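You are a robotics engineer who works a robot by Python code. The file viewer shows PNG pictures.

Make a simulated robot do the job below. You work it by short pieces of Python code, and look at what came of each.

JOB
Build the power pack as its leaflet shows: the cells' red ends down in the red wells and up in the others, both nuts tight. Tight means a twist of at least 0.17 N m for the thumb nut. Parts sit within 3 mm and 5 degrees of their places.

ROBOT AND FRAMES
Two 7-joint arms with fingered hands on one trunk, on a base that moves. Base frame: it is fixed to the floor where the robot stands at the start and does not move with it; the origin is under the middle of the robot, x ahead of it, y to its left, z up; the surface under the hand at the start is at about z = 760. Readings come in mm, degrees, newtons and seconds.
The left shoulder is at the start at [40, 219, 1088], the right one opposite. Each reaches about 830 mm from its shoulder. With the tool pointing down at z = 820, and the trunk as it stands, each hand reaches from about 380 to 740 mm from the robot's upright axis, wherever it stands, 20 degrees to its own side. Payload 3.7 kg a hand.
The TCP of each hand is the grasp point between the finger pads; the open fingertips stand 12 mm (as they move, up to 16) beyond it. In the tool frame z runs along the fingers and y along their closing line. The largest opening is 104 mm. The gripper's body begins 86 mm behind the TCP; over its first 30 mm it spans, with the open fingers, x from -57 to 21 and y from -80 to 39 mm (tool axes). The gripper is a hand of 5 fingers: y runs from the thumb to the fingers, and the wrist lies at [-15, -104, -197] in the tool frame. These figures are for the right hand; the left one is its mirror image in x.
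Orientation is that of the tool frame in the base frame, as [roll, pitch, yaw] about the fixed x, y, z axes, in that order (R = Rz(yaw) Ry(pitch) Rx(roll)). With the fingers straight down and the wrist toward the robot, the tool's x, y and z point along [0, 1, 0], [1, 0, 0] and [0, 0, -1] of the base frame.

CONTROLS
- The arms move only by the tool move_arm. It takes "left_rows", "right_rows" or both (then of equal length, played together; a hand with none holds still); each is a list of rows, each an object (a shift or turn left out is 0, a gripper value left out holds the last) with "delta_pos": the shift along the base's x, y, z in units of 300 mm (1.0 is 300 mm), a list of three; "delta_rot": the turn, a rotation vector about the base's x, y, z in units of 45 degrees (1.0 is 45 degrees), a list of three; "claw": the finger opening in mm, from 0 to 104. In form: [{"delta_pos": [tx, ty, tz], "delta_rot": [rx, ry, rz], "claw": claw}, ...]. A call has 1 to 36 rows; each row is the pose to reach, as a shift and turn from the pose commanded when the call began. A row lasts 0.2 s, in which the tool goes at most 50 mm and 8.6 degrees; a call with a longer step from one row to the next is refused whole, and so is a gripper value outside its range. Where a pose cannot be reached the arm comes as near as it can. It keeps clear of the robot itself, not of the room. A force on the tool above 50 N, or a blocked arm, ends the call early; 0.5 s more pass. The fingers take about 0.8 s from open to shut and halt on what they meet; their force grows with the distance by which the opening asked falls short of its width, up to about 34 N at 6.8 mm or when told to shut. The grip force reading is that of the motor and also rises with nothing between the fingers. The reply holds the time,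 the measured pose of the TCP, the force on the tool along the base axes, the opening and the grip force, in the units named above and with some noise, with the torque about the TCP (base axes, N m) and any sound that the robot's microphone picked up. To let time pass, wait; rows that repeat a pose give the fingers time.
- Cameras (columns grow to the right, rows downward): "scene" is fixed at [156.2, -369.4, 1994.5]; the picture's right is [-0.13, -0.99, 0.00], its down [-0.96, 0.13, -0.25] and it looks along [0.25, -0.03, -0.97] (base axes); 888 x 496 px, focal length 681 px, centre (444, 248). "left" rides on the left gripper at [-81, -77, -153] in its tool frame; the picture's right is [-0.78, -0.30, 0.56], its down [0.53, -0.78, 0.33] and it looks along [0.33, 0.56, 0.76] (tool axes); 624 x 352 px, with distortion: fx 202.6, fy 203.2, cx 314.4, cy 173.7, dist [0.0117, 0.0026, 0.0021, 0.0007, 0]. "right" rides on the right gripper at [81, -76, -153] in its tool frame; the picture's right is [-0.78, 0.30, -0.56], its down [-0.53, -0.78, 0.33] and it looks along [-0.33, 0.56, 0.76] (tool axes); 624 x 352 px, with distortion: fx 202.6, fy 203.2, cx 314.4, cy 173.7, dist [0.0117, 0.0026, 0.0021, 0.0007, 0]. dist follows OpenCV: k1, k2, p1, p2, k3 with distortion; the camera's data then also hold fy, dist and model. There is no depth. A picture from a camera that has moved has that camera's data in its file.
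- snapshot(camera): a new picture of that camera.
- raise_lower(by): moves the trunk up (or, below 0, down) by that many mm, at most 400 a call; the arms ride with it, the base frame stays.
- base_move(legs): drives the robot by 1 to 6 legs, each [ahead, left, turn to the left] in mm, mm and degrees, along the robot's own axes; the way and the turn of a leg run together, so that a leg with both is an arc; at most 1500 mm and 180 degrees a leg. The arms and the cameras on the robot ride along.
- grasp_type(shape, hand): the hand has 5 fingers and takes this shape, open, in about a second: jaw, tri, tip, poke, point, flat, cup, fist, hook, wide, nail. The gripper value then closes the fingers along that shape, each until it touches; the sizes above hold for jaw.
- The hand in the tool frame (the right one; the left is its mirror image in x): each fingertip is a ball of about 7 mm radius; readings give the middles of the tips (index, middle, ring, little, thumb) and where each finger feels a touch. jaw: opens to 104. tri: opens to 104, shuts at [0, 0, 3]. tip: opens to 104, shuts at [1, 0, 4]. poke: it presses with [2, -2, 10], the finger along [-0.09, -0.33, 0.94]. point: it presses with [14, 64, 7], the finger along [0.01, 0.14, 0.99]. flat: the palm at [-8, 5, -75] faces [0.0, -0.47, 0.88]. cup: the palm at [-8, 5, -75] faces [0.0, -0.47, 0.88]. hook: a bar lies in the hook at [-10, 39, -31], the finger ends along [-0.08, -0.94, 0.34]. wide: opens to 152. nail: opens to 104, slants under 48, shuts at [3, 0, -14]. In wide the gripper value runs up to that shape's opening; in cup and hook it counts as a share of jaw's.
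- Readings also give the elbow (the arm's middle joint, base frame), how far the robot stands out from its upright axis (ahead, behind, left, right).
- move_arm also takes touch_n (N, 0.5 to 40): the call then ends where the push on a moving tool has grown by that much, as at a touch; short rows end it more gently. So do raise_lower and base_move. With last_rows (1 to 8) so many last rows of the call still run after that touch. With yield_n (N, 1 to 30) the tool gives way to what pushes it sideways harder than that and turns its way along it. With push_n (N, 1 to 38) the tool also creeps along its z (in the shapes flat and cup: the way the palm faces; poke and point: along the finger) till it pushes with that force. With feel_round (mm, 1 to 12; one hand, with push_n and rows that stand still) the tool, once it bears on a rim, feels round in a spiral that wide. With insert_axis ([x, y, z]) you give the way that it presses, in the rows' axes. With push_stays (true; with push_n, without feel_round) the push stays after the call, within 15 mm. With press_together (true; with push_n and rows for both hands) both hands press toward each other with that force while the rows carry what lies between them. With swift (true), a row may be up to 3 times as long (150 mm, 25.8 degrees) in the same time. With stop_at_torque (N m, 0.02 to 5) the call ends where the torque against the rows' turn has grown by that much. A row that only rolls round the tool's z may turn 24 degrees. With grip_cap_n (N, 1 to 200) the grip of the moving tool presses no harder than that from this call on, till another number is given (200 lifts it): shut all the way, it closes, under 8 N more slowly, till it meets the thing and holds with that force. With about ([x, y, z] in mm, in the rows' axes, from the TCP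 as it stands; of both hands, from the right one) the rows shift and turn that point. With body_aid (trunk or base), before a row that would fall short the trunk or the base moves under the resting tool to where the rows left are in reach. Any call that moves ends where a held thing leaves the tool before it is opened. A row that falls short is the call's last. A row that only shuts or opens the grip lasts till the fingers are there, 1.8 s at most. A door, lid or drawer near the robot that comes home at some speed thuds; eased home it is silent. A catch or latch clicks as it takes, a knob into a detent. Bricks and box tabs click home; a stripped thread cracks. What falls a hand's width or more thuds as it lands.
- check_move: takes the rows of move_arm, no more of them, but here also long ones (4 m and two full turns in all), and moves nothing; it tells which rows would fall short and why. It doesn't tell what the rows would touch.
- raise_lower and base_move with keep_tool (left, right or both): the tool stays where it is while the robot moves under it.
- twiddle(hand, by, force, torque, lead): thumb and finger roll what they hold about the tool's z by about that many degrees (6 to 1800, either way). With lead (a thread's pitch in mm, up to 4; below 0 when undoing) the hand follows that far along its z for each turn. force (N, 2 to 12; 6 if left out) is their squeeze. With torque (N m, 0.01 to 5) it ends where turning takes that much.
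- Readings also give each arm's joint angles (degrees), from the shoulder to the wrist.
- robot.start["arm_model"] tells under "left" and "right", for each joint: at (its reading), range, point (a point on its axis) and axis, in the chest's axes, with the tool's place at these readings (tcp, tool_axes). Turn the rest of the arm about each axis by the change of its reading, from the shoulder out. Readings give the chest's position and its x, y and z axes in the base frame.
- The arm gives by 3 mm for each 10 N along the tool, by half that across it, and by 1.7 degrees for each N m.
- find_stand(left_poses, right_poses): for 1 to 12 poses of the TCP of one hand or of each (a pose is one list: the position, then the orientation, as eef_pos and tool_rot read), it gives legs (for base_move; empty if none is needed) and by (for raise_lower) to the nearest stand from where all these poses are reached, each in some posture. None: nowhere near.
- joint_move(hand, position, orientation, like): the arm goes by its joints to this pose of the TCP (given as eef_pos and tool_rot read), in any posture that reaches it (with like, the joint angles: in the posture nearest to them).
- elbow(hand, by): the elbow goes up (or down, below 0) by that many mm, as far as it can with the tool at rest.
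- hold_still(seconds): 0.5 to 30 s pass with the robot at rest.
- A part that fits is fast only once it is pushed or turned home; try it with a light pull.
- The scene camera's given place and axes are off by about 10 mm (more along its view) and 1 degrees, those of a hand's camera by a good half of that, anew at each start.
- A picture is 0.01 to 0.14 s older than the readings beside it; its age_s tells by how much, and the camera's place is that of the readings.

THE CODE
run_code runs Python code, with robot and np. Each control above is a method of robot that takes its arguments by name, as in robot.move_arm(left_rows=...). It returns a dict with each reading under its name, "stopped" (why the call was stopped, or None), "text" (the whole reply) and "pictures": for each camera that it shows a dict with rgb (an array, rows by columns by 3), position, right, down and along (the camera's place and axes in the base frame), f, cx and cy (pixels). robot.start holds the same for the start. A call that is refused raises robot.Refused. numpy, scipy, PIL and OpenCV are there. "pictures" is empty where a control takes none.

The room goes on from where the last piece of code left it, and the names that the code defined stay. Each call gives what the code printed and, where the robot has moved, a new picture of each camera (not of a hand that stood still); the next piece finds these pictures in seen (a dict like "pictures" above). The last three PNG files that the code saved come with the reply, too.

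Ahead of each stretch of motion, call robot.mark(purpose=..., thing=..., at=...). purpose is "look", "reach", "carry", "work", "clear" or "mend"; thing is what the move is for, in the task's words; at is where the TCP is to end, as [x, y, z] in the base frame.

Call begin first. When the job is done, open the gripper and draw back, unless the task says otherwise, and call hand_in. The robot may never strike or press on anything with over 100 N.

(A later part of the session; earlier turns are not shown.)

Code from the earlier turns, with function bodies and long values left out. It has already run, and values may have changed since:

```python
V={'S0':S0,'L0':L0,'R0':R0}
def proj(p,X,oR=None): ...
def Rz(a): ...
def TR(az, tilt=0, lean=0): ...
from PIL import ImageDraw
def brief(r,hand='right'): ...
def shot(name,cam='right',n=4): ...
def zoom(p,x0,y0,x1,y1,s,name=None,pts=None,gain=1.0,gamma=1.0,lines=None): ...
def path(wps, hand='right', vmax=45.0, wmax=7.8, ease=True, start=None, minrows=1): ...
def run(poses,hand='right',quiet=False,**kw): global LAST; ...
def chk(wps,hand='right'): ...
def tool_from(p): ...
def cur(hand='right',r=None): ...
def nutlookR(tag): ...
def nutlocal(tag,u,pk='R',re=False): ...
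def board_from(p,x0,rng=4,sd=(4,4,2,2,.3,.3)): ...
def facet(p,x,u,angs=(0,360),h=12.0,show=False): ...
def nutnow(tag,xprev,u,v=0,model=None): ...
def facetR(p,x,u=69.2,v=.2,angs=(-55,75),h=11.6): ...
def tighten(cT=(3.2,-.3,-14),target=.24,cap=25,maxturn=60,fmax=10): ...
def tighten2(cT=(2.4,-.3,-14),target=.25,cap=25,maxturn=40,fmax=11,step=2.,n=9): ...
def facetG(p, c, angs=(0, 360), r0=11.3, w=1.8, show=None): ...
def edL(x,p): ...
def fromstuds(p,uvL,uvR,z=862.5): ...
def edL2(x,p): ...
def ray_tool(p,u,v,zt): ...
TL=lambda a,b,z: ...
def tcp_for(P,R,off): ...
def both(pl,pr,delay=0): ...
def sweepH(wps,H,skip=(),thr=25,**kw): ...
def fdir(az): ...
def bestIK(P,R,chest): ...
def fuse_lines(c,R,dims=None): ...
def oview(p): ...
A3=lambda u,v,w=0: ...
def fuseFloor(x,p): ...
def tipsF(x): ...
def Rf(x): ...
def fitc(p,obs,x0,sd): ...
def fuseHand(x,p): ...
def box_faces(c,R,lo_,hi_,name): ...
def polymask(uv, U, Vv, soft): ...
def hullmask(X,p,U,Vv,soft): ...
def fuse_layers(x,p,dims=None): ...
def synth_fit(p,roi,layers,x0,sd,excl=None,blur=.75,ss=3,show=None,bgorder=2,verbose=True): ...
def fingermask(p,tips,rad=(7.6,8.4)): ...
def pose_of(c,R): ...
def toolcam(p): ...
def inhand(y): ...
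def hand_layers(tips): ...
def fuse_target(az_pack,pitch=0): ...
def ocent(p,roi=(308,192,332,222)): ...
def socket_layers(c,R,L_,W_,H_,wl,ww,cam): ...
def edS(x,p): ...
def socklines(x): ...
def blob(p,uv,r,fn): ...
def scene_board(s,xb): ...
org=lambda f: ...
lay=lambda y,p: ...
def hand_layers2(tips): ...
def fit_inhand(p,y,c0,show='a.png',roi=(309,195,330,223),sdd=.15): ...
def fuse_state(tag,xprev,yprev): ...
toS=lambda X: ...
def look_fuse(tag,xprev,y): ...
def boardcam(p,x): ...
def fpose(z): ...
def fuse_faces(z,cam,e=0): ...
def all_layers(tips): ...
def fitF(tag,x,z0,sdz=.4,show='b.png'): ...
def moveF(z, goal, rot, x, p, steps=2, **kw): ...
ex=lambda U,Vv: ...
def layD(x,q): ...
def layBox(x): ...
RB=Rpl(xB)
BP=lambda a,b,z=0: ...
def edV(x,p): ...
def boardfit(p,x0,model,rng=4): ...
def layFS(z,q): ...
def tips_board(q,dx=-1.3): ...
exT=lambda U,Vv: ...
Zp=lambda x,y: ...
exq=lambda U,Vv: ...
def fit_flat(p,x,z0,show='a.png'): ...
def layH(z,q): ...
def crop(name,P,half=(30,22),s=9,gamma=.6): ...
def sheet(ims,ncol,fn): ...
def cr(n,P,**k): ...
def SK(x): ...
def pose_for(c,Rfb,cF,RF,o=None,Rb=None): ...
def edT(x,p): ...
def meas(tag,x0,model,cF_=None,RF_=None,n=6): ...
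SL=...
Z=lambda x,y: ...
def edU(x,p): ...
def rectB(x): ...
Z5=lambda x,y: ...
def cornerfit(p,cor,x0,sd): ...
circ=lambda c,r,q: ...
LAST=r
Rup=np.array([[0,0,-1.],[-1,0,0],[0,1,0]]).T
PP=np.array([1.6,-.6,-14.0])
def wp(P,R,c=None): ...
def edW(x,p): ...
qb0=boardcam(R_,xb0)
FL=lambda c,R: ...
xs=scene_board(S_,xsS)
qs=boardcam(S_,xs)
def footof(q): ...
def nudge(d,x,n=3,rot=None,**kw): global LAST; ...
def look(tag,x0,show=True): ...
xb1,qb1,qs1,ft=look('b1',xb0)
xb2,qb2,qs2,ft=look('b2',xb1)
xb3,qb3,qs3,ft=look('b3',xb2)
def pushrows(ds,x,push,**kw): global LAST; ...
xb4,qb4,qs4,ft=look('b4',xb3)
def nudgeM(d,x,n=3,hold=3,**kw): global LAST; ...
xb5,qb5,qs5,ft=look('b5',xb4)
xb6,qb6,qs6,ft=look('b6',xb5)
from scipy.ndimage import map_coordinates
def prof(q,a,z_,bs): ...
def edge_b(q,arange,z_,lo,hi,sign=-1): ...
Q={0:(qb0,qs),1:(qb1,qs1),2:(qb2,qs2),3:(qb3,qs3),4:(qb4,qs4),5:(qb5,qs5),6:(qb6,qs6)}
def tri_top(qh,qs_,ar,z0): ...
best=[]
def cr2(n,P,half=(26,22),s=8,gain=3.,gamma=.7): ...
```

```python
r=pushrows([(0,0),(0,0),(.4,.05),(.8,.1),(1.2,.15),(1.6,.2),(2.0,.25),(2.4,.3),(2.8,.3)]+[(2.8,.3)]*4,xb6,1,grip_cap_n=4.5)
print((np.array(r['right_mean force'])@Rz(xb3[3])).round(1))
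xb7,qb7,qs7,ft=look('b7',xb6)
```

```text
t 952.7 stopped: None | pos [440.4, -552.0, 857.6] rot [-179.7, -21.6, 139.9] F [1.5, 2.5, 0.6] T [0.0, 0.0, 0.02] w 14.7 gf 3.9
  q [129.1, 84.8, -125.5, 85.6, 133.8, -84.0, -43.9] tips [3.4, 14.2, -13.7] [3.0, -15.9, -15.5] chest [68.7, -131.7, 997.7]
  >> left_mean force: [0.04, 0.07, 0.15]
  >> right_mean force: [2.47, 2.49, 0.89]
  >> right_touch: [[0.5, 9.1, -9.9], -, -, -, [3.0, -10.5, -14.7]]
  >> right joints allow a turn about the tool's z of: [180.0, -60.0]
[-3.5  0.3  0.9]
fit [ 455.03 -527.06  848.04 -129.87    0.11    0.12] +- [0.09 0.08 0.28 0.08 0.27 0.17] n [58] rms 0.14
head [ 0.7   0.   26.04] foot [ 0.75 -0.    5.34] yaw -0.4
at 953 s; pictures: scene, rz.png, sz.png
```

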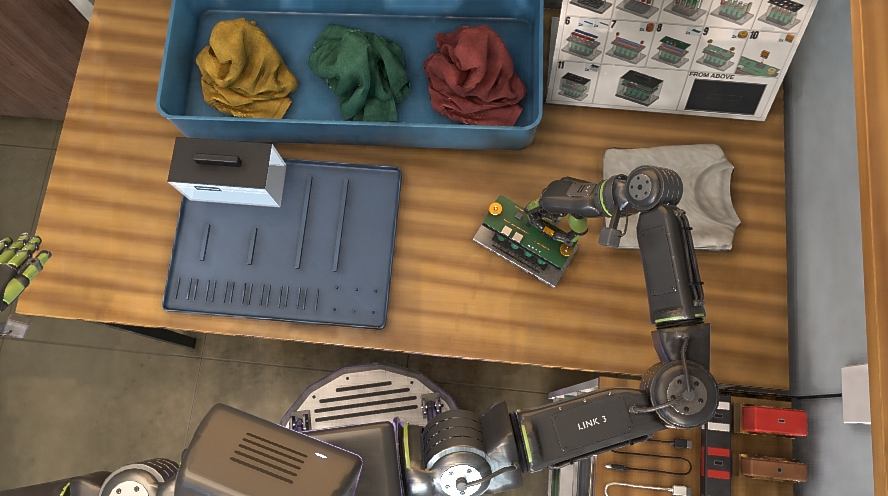

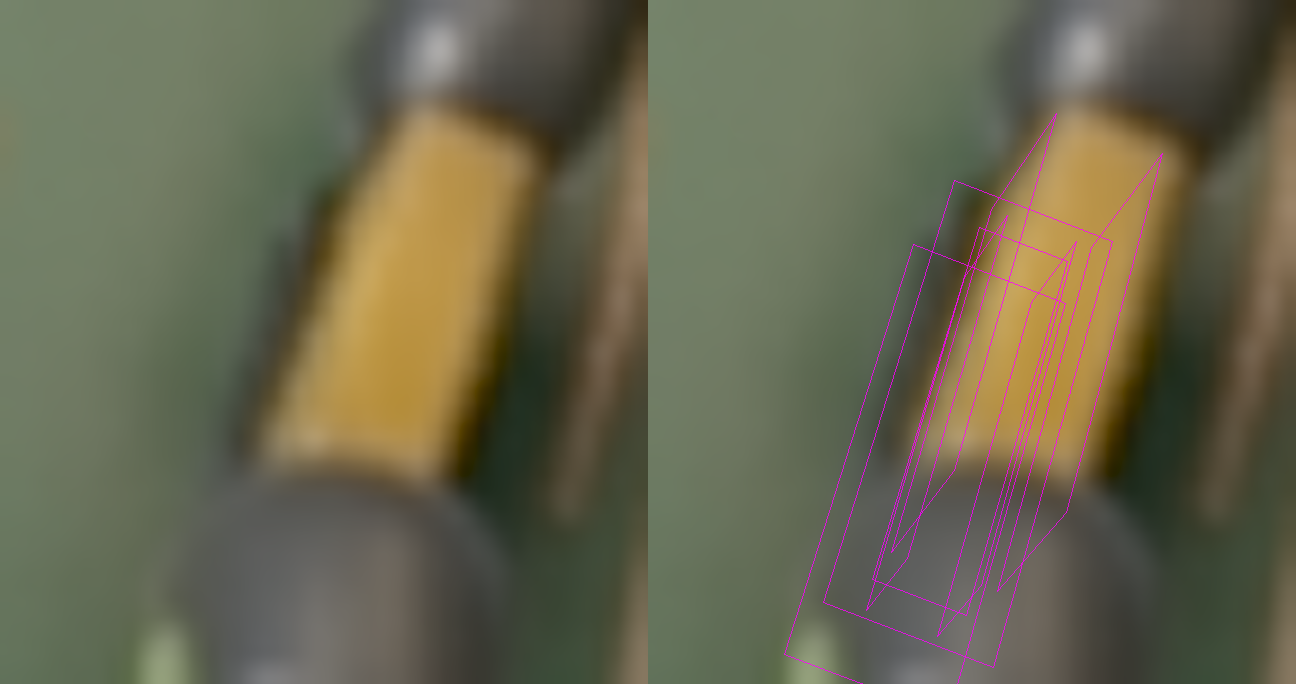

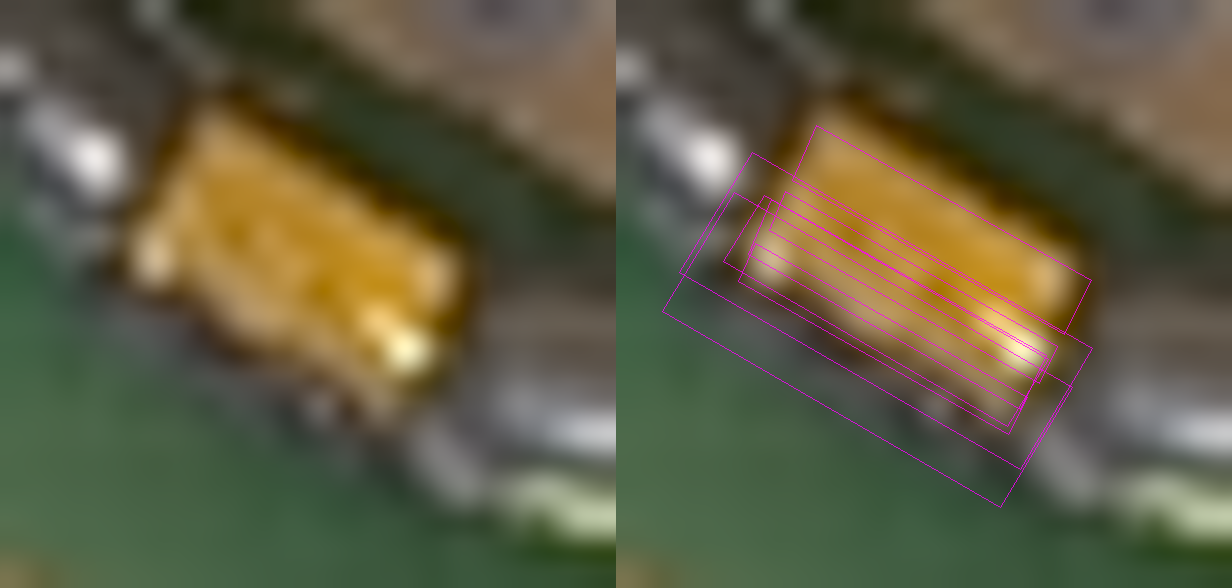

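```python
def pushyaw(seq,x,q,push,piv=(9.5,0),**kw):
    global LAST
    Rb=Rz(x[3]); t=q['rt'][0].copy(); P=np.r_[piv,t[2]]; rows=[]
    for da,db,th in seq:
        d=(Rz(th)-np.eye(3))@(t-P)+[da,db,0]; rows.append({'delta_pos':(Rb@d/300).tolist(),'delta_rot':[0,0,th/45]})
    r=robot.move_arm(right_rows=rows,push_n=push,insert_axis=[0,0,-1],**kw); LAST=r; brief(r,'right'); print('F board',(np.array(r.get('right_mean force',r['right_force']))@Rb).round(1)); return r
seq=[(-.6,0,0),(-1.1,0,.3)]+[(-1.2,0,t) for t in (.8,1.3,1.8,2.3,2.8,3.3)]+[(-1.2,0,3.3)]*3
r=pushyaw(seq,xb7,qb7,2)
xb8,qb8,qs8,ft=look('b8',xb7)
```

```text
t 955.1 stopped: None | pos [441.0, -552.6, 857.2] rot [-179.8, -21.6, 143.4] F [1.1, 0.5, 1.4] T [-0.05, 0.0, 0.04] w 14.8 gf 4.6
  q [127.9, 83.1, -125.5, 84.1, 135.2, -85.4, -47.4] tips [3.4, 14.2, -13.7] [3.0, -15.9, -15.5] chest [68.5, -132.1, 997.7]
  >> left_mean force: [0.17, 0.35, -0.52]
  >> right_mean force: [0.96, 0.87, 1.84]
  >> right_touch: [[0.8, 8.5, -10.5], -, -, -, [2.3, -10.0, -14.3]]
  >> right joints allow a turn about the tool's z of: [180.0, -60.0]
F board [-1.3  0.2  1.8]
fit [ 453.84 -525.77  849.02 -129.87    0.14    0.13] +- [0.09 0.1  0.28 0.08 0.27 0.17] n [57] rms 0.19
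head [ 0.29  0.05 25.24] foot [0.29 0.07 4.54] yaw -3.75
at 955 s; pictures: scene, right, rz.png, sz.png
```

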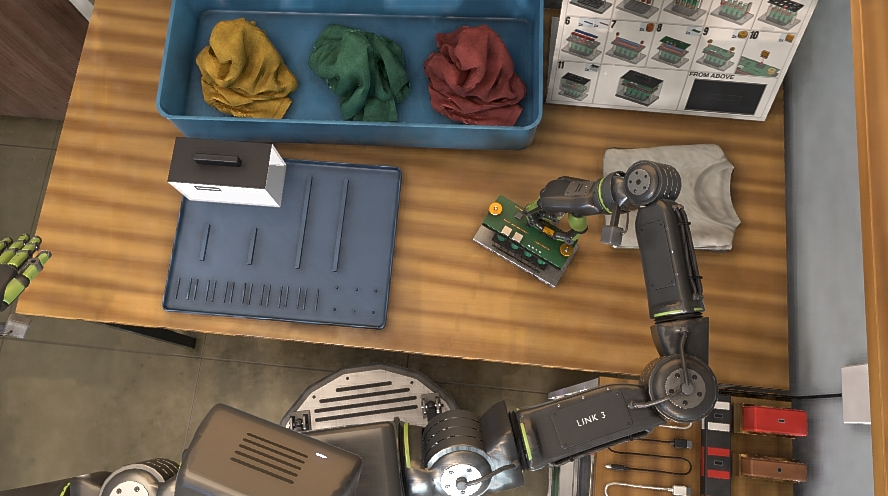

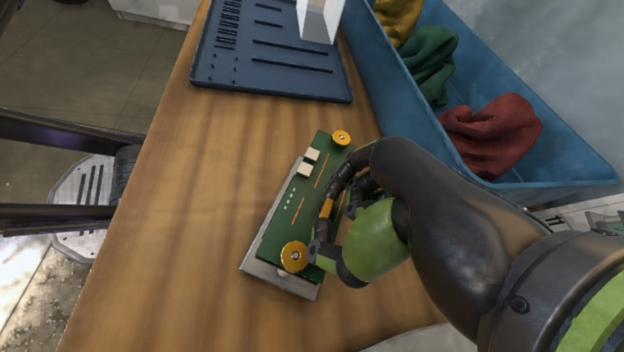

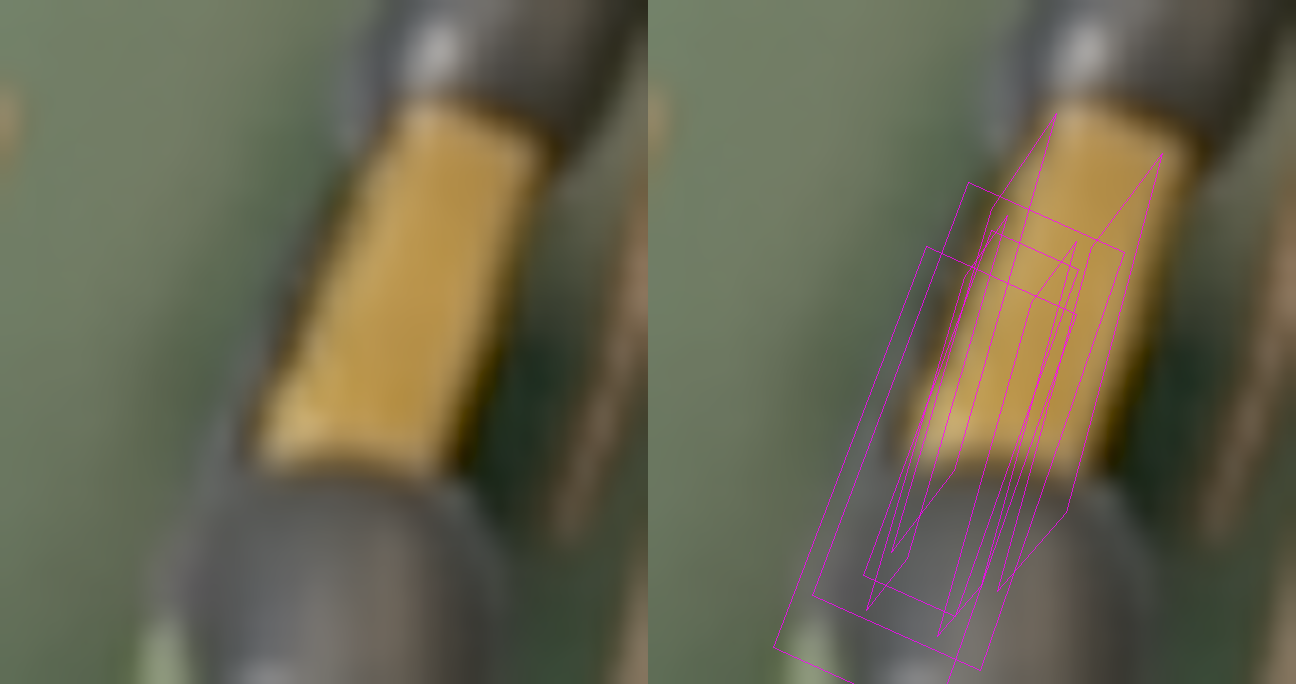

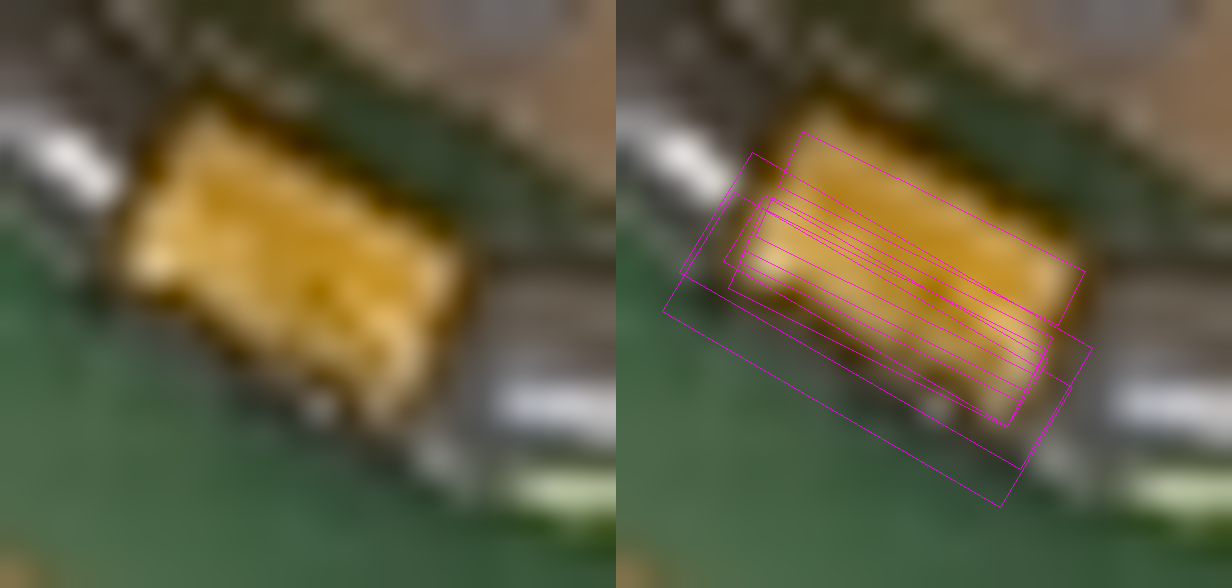

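```python
r=nudgeM([-.4,0,2.4],xb8,n=4,hold=4)
xb9,qb9,qs9,ft=look('b9',xb8)
```

```text
t 956.8 stopped: None | pos [440.9, -552.0, 858.6] rot [-179.8, -21.6, 143.4] F [0.3, 0.7, -1.5] T [0.0, -0.02, -0.03] w 14.9 gf 4.3
  q [128.0, 83.1, -125.3, 84.1, 135.2, -85.6, -47.1] tips [3.4, 14.2, -13.7] [2.1, -16.5, -14.9] chest [68.7, -132.2, 997.7]
  >> left_mean force: [0.19, -0.14, -0.08]
  >> right_mean force: [0.29, 0.84, -0.97]
  >> right_touch: [[0.5, 9.5, -10.8], -, -, -, [2.1, -9.6, -15.5]]
  >> right joints allow a turn about the tool's z of: [180.0, -60.0]
F board [-0.83 -0.32 -0.97]
fit [ 453.81 -526.17  849.61 -129.89    0.14    0.03] +- [0.09 0.09 0.29 0.08 0.27 0.18] n [58] rms 0.2
head [ 0.44 -0.02 26.43] foot [ 0.43 -0.01  5.73] yaw -3.75
at 957 s; pictures: scene, rz.png, sz.png
```

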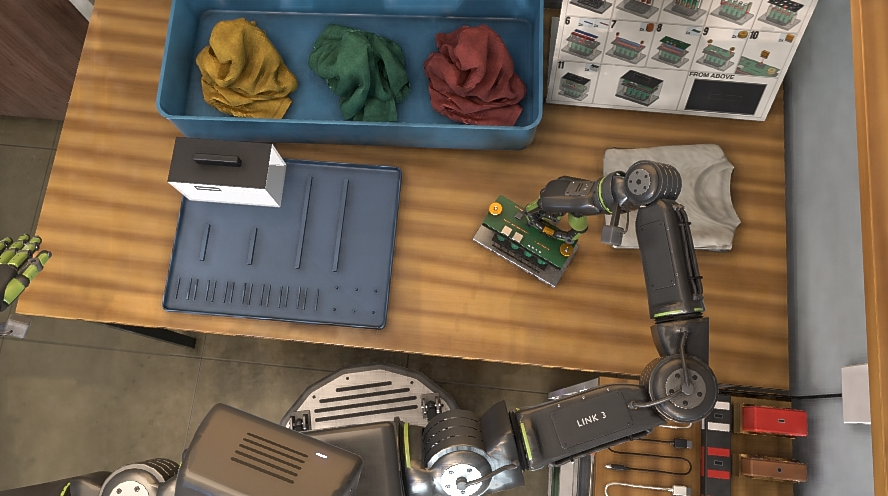

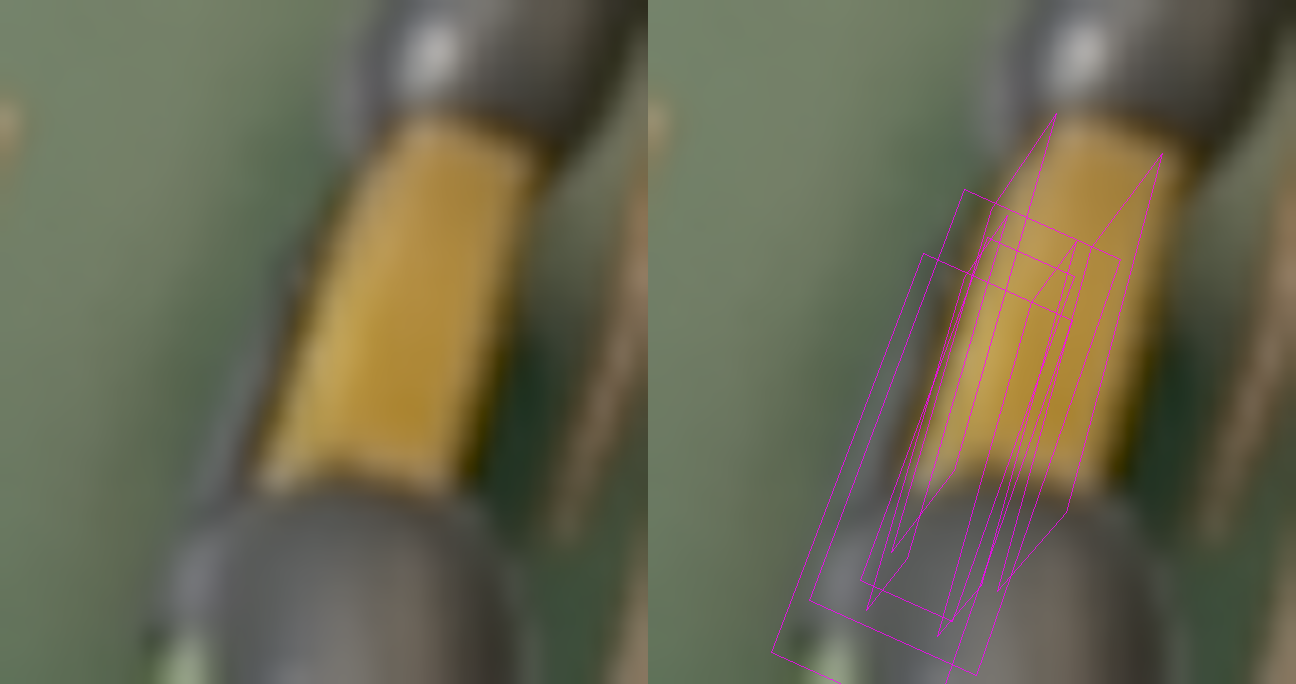

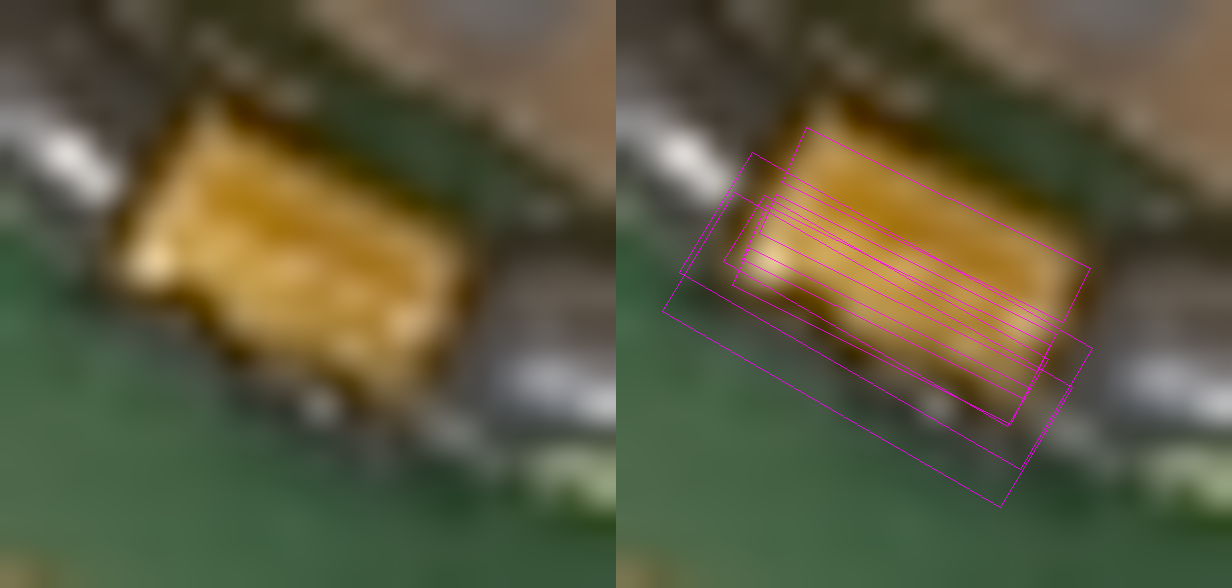

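```python
robot.mark(purpose='work',thing='fuse',at=(cur()[0]+[0,0,-6]).round(0).tolist())
r=pushrows([(.2,0),(.6,.05),(1.0,.1),(1.3,.15)]+[(1.4,.2)]*6,xb9,8,grip_cap_n=7)
print((np.array(r['right_mean force'])@Rz(xb3[3])).round(1))
xc1_,qc1,qsc1,ft=look('c1',xb9)
```

```text
t 959.0 stopped: None | pos [441.3, -551.8, 855.5] rot [-179.9, -21.8, 143.3] F [2.4, 0.6, 7.2] T [-0.03, -0.01, -0.01] w 14.9 gf 6.9
  q [127.2, 83.1, -125.2, 83.8, 135.5, -85.3, -47.8] tips [3.4, 14.2, -13.7] [2.9, -15.9, -14.7] chest [68.4, -131.6, 997.7]
  >> left_mean force: [-0.25, 0.11, 0.15]
  >> right_mean force: [2.31, 0.45, 7.39]
  >> right_touch: [[1.1, 8.9, -11.2], -, -, -, [1.7, -10.1, -11.5]]
  >> right joints allow a turn about the tool's z of: [190.0, -60.0]
[-1.8  1.5  7.4]
fit [ 455.47 -525.49  848.33 -129.82    0.13    0.08] +- [0.08 0.09 0.28 0.08 0.27 0.17] n [58] rms 0.14
head [ 0.45  0.04 23.23] foot [ 0.39 -0.01  2.53] yaw -3.68
at 959 s; pictures: scene, right, rz.png, sz.png
```

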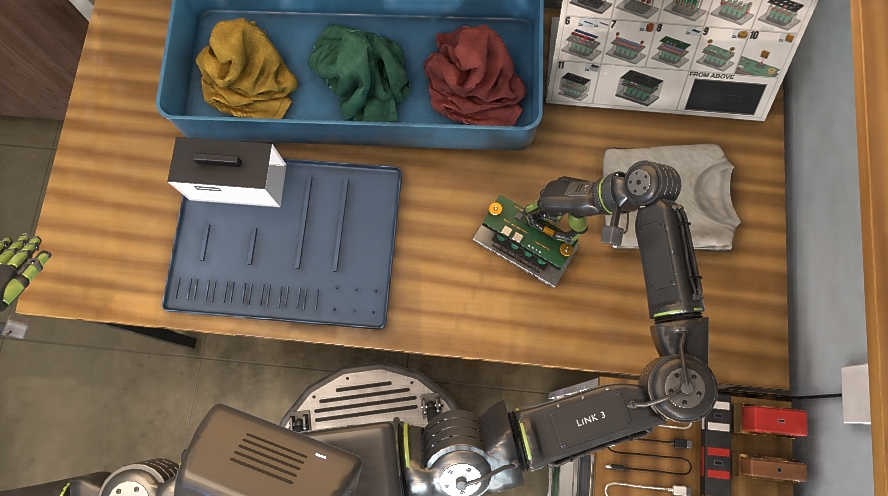

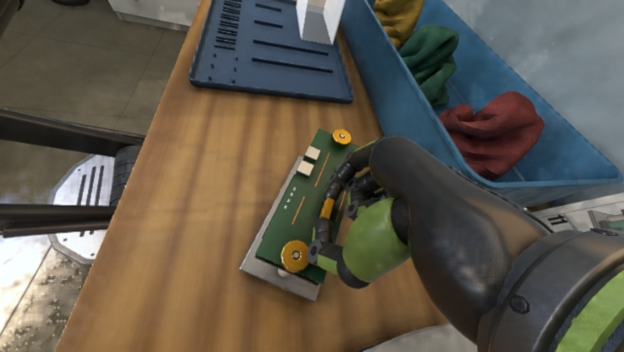

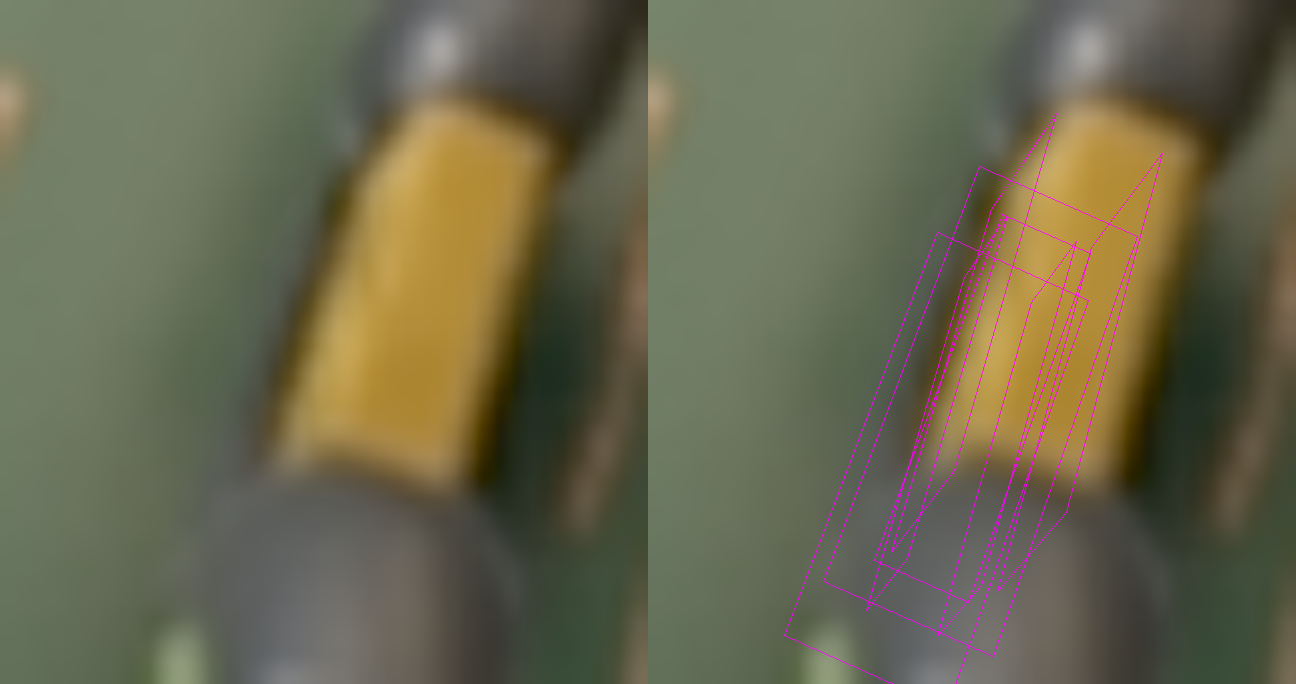

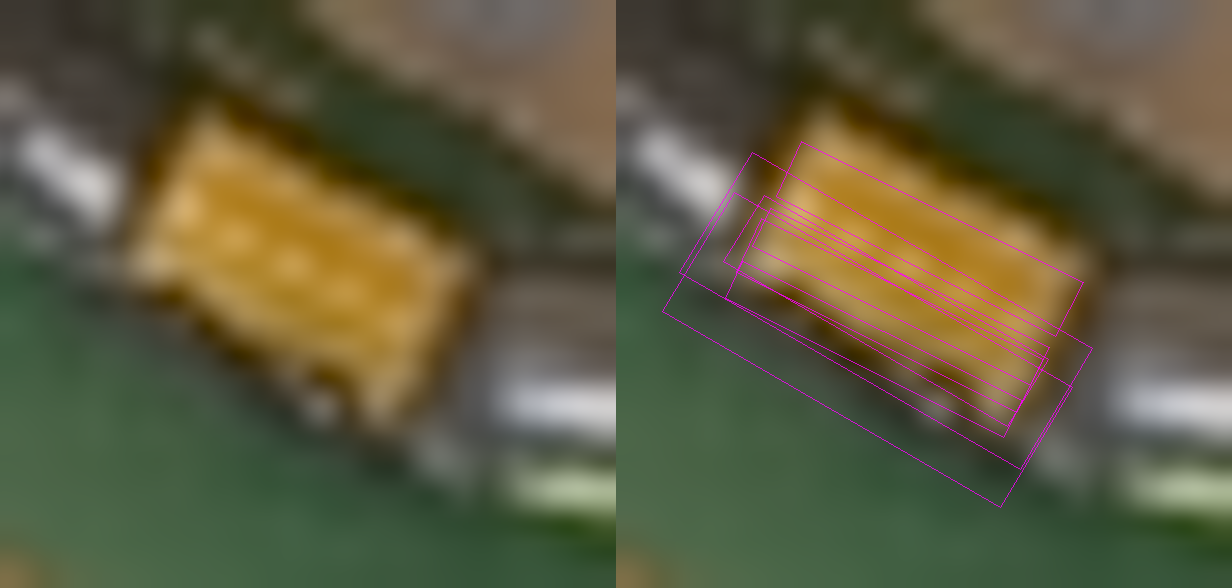

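```python
Q.update({7:(qb7,qs7),8:(qb8,qs8),9:(qb9,qs9),10:(qc1,qsc1)})
def profa(q,b,z_,As):
    uv=proj(q,np.c_[As,np.full_like(As,b),np.full_like(As,z_)]); im=q['f32']
    return np.stack([map_coordinates(im[...,k],[uv[:,1],uv[:,0]],order=3) for k in range(3)],1)
def edge_a(q,brange,z_,lo,hi,sign):
    As=np.arange(lo-3,hi+3,.1); P=np.mean([profa(q,b,z_,As) for b in brange],0); s=P[:,0]*.6+P[:,1]*.4; g=sign*np.gradient(s); m=(As>lo)&(As<hi); k=np.argmax(g*m); w=np.clip(g-.4*g[k],0,None)*(np.abs(As-As[k])<2.2); return (w*As).sum()/w.sum()
for k,(qh,qs_) in Q.items():
    c,_,ft=footof(qh); z0=c[2]
    bh=edge_b(qh,c[0]+np.arange(-6,-.9,.5),z0,1,6)-2.75
    ah=edge_a(qh,bh+np.arange(-1.5,1.6,.5),z0,-13,-6,1); a0=edge_a(qs_,np.arange(-2.5,2.1,.5),z0,-13,-6,1); a1=edge_a(qs_,np.arange(-2.5,2.1,.5),z0,6,13,-1)
    am=(a0+a1)/2; kh=(np.array(qh['position'])[0]-ah)/(np.array(qh['position'])[2]-z0)-.04
    print(k,'pred',c.round(2),'b',round(bh,2),'hand edge',round(ah,2),'scene',round(a0,2),round(a1,2),'mid',round(am,2),'z',round(z0+((am-9.5)-ah)/kh,1),round(z0+(a0-ah)/kh,1))
```

```text
0 pred [ 2.43 -0.29 38.69] b -0.49 hand edge -7.06 scene -6.5 11.82 mid 2.66 z 39.1 39.8
1 pred [-0.05  0.33 31.29] b 0.3 hand edge -9.53 scene -9.12 9.12 mid -0.0 z 31.3 32.1
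2 pred [ 0.58  0.21 27.7 ] b 0.2 hand edge -8.94 scene -8.53 9.46 mid 0.46 z 27.5 28.5
3 pred [ 0.47  0.3  26.9 ] b 0.51 hand edge -9.54 scene -9.01 9.28 mid 0.13 z 27.2 27.9
4 pred [-0.06 -0.48 26.61] b -0.48 hand edge -9.92 scene -9.57 8.53 mid -0.52 z 26.4 27.3
5 pred [-0.83 -0.08 26.97] b -0.08 hand edge -10.28 scene -10.2 7.99 mid -1.1 z 26.3 27.1
6 pred [-1.06 -0.29 24.65] b -0.26 hand edge -10.87 scene -9.96 8.76 mid -0.6 z 26.2 26.5
7 pred [ 0.7   0.   26.04] b 0.58 hand edge -9.33 scene -8.52 9.31 mid 0.39 z 26.5 27.6
8 pred [ 0.29  0.05 25.24] b 0.38 hand edge -10.15 scene -9.07 9.08 mid 0.0 z 26.5 27.3
9 pred [ 0.44 -0.02 26.43] b 0.5 hand edge -9.33 scene -8.8 9.28 mid 0.24 z 26.6 27.5
10 pred [ 0.45  0.04 23.23] b 1.12 hand edge -10.43 scene -8.74 9.37 mid 0.32 z 25.6 26.5
at 959 s; pictures: none, as the robot has not moved
```

```python
def ftop(qh,qs_):
    c,_,ft=footof(qh); z0=max(c[2],20)
    bh=edge_b(qh,c[0]+np.arange(-6,-.9,.5),z0,0,7)-2.75; bh2=edge_b(qh,c[0]+np.arange(1,5,.5),z0,0,7)-2.75
    ah=edge_a(qh,bh+np.arange(-1.5,1.6,.5),z0,-15,-6,1); a0=edge_a(qs_,np.arange(-2.5,2.1,.5),z0,-13,-6,1); a1=edge_a(qs_,np.arange(-2.5,2.1,.5),z0,6,13,-1)
    am=(a0+a1)/2; kh=(np.array(qh['position'])[0]-ah)/(np.array(qh['position'])[2]-z0)-.04; zz=z0+((am-9.5)-ah)/kh; kb=-np.array(qh['position'])[1]/(np.array(qh['position'])[2]-z0)
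    print('top: a',round(am,2),'b',round(bh-kb*(zz-z0),2),round(bh2-kb*(zz-z0),2),'z',round(zz,1))
r=pushrows([(.05,-.3),(.1,-.6)]+[(.1,-.7)]*8,xc1_,12,grip_cap_n=10)
print((np.array(r['right_mean force'])@Rz(xb3[3])).round(1))
xc2_,qc2,qsc2,ft=look('c2',xc1_); ftop(qc2,qsc2)
```

```text
t 961.2 stopped: None | pos [441.7, -552.0, 851.0] rot [179.8, -21.6, 143.4] F [1.9, -2.0, 16.6] T [0.08, -0.06, -0.01] w 9.7 gf 10.1
  q [126.5, 83.3, -125.3, 83.9, 135.5, -84.6, -48.4] tips [4.0, 10.1, -15.0] [3.2, -12.0, -17.3] chest [68.0, -131.5, 996.8]
  >> left_mean force: [-0.01, 0.11, 0.1]
  >> right_mean force: [2.02, -0.24, 9.62]
  >> right joints allow a turn about the tool's z of: [190.0, -60.0]
[-1.1  1.7  9.6]
fit [ 454.37 -526.44  848.71 -129.91    0.02    0.26] +- [0.08 0.1  0.28 0.08 0.27 0.17] n [58] rms 0.2
head [ 0.77  0.23 18.63] foot [ 0.72  0.3  -2.07] yaw -3.83
top: a -0.18 b 1.51 1.7 z 22.2
at 969 s; pictures: scene, right, rz.png, sz.png
```

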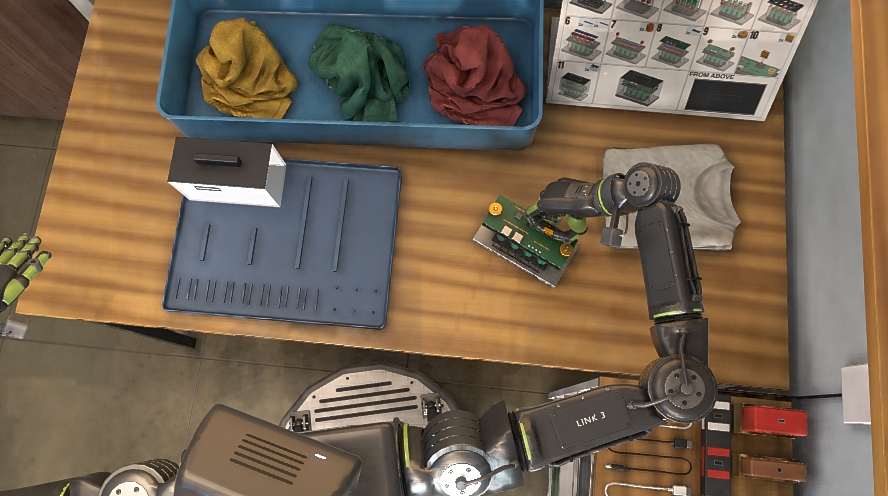

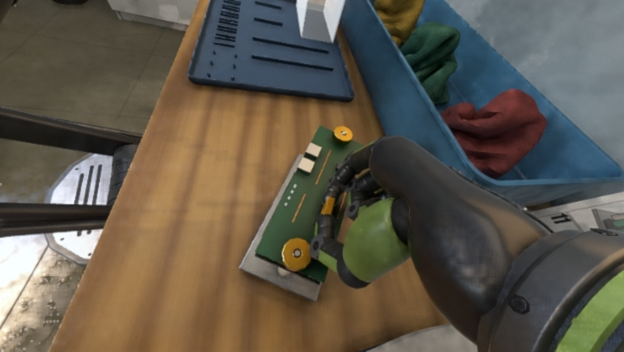

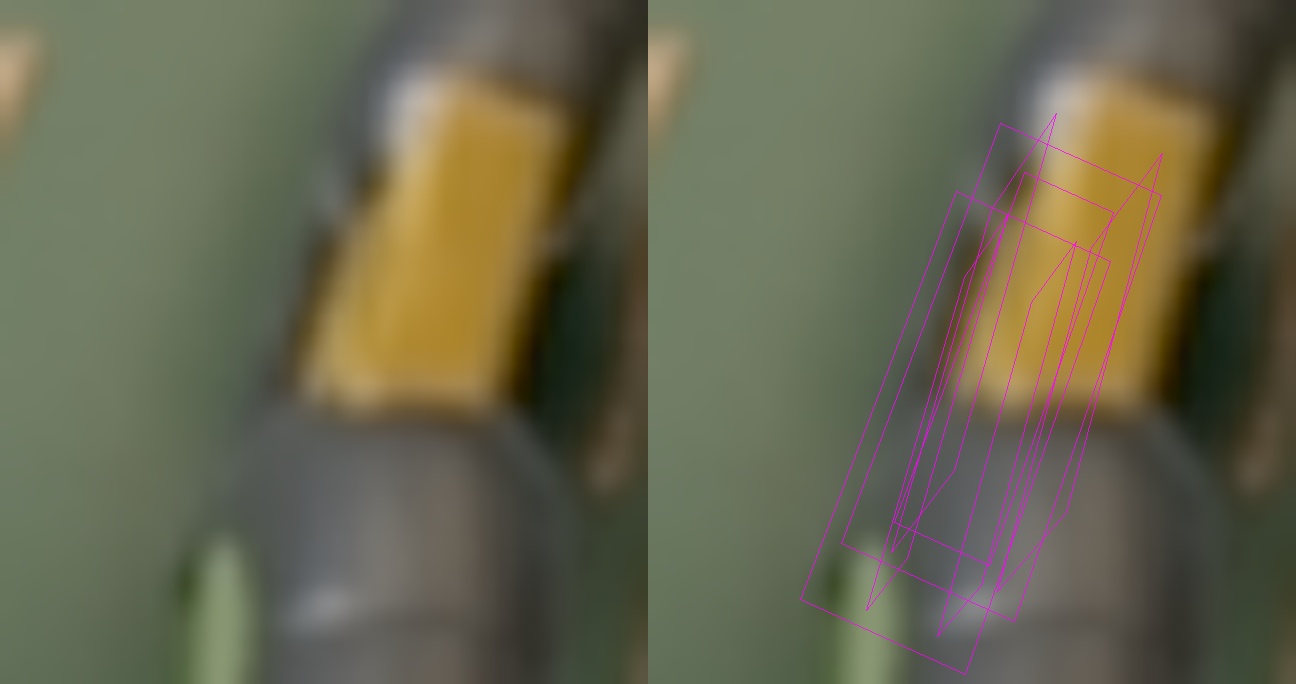

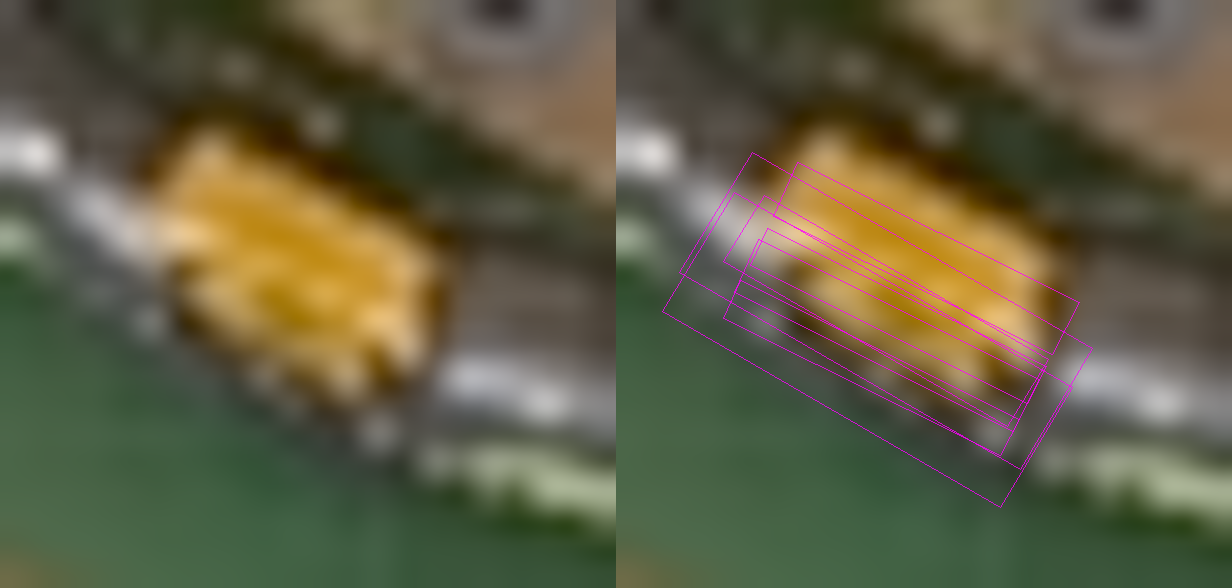

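```python
robot.mark(purpose='clear',thing='fuse',at=(cur()[0]+[0,0,6]).round(0).tolist())
Rb=Rz(xc2_[3])
rows=[{'delta_pos':(Rb@np.array([da,0,dz])/300).tolist(),'claw':c_} for da,dz,c_ in ((-.6,1.8,0),(-1.2,3.5,14),(-1.5,4.5,19),(-1.5,6,24),(-1.5,7,28))]
r=robot.move_arm(right_rows=rows); LAST=r; brief(r,'right')
xc3_,qc3,qsc3,ft=look('c3',xc2_,show=False); ftop(qc3,qsc3)
def show_seat(q,qs_,zt=20.7):
    L=FL(np.array([0,0,zt]),Rup)[:2]
    uv=proj(q,np.array([[0,0,13.]]))[0].round().astype(int); bx=(uv[0]-18,uv[1]-21,uv[0]+18,uv[1]+21)
    sheet([zoom(q,*bx,18,gamma=.6),zoom(q,*bx,18,gamma=.6,lines=SL+L)],2,'rz.png')
    sheet([zoom(qs_,538,222,560,243,28,gamma=.7),zoom(qs_,538,222,560,243,28,gamma=.7,lines=SL+L)],2,'sz.png')
show_seat(qc3,qsc3)
```

```text
t 971.4 stopped: None | pos [440.9, -552.0, 851.2] rot [-179.5, -22.0, 143.4] F [0.9, 0.4, -0.3] T [-0.03, 0.04, 0.03] w 28.9 gf 0.0
  q [126.4, 83.1, -125.1, 84.1, 135.3, -84.9, -47.8] tips [2.0, 22.4, -13.1] [2.2, -22.1, -15.1] chest [69.7, -132.3, 997.3]
  >> right_touch: [-, -, -, -, [2.6, -37.7, -11.1]]
  >> right joints allow a turn about the tool's z of: [190.0, -60.0]
fit [ 454.38 -526.95  848.67 -129.96    0.05    0.35] +- [0.08 0.09 0.28 0.08 0.27 0.17] n [57] rms 0.18
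head [ 0.37 -0.39 18.73] foot [ 0.5  -0.48 -1.97] yaw -3.87
top: a -0.17 b 1.3 1.43 z 23.4
at 971 s; pictures: scene, right, rz.png, sz.png
```

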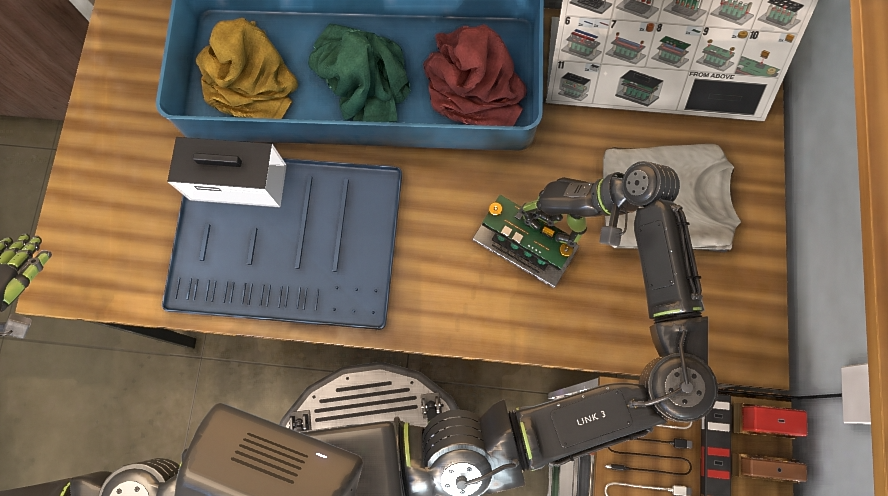

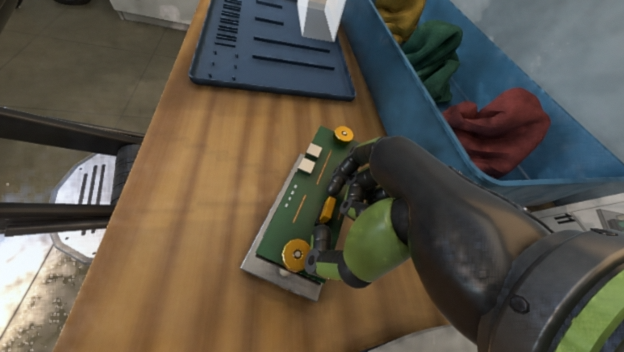

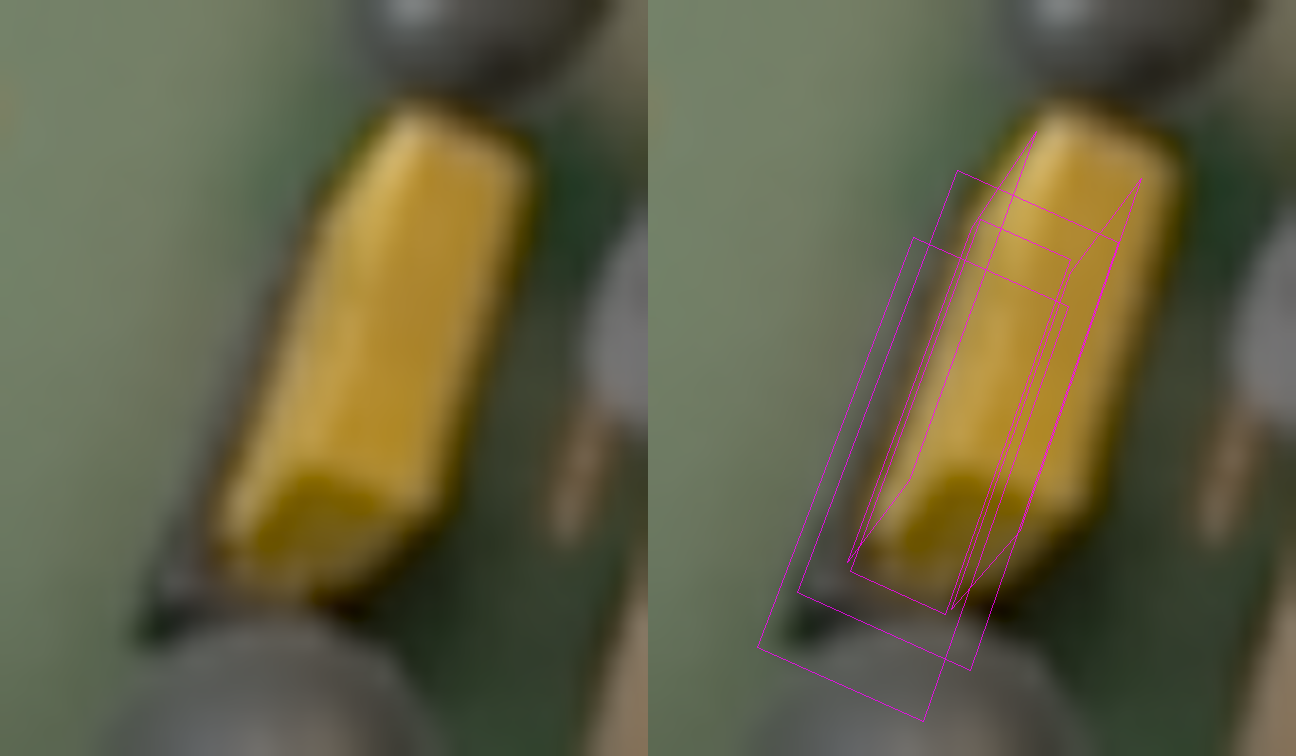

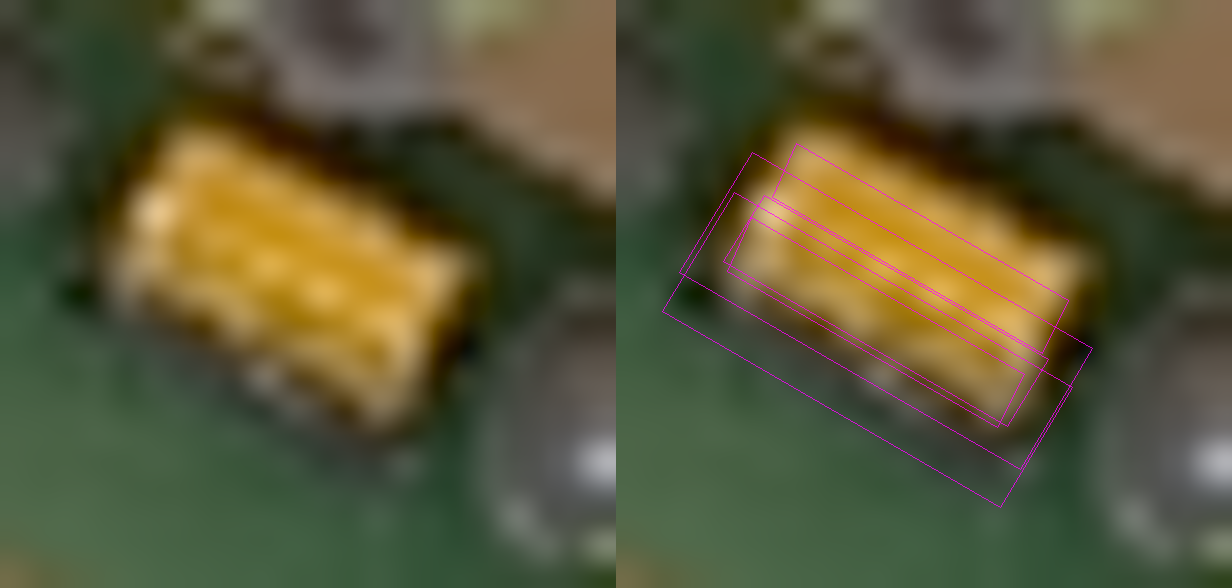

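```python
p0,R0=cur(); oS,RS=SK(xc3_); AZ=xc3_[3]+180; P0=p0+R0@PP
Rv=TR(AZ,0); Pt=oS+RS@[-.2,1.0,23.4+7.5+4]
w=[wp(P0+RS@[-.6,0,7],R0,26),wp(P0+RS@[-.6,0,19],TR(AZ+2,-16),26),wp(Pt+[0,0,3],TR(AZ,-7),8),wp(Pt,Rv,0)]
chk(w)
robot.mark(purpose='work',thing='fuse',at=w[-1][0].round(0).tolist())
ps=path(w,vmax=6,wmax=4); print([(round(p[2]-p0[2],1),c) for p,R,c in ps])
r=run(ps+[ps[-1]],grip_cap_n=20)
R_=shot('Rc4','right',8); R_['rt']=tool_from(R_); S_=shot('Sc4','scene',6)
xc4=boardfit(R_,xc3_,edV); qc4=boardcam(R_,xc4); print([t.round(1) for t in tips_board(qc4)],np.array(qc4['position']).round())
show_seat(qc4,boardcam(S_,xs))
```

```text
every row is in reach
[(np.float64(3.2), 26), (np.float64(8.6), 26), (np.float64(14.0), 26), (np.float64(18.8), 8), (np.float64(20.7), 8), (np.float64(21.9), 8), (np.float64(21.9), 0), (np.float64(20.3), 0), (np.float64(19.2), 0)]
t 973.9 stopped: None | pos [445.4, -555.5, 871.0] rot [179.7, 0.2, 140.1] F [-0.3, 0.6, 0.2] T [-0.02, -0.02, 0.01] w 0.0 gf 20.2
  q [132.9, 94.3, -116.9, 102.5, 114.6, -77.5, -40.6] tips [4.0, 4.3, -12.9] [1.9, -7.2, -14.8] chest [69.5, -132.3, 997.3]
  >> right joints allow a turn about the tool's z of: [190.0, -140.0]
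fit [ 453.59 -525.67  848.27 -129.54    0.07    0.48] +- [0.23 0.11 0.5  0.11 0.26 0.26] n [42] rms 0.2
[array([-3.9,  0.2, 34.3]), array([ 7.6,  2.2, 36.2])] [ 75. -79. 174.]
at 974 s; pictures: scene, right, rz.png, sz.png
```

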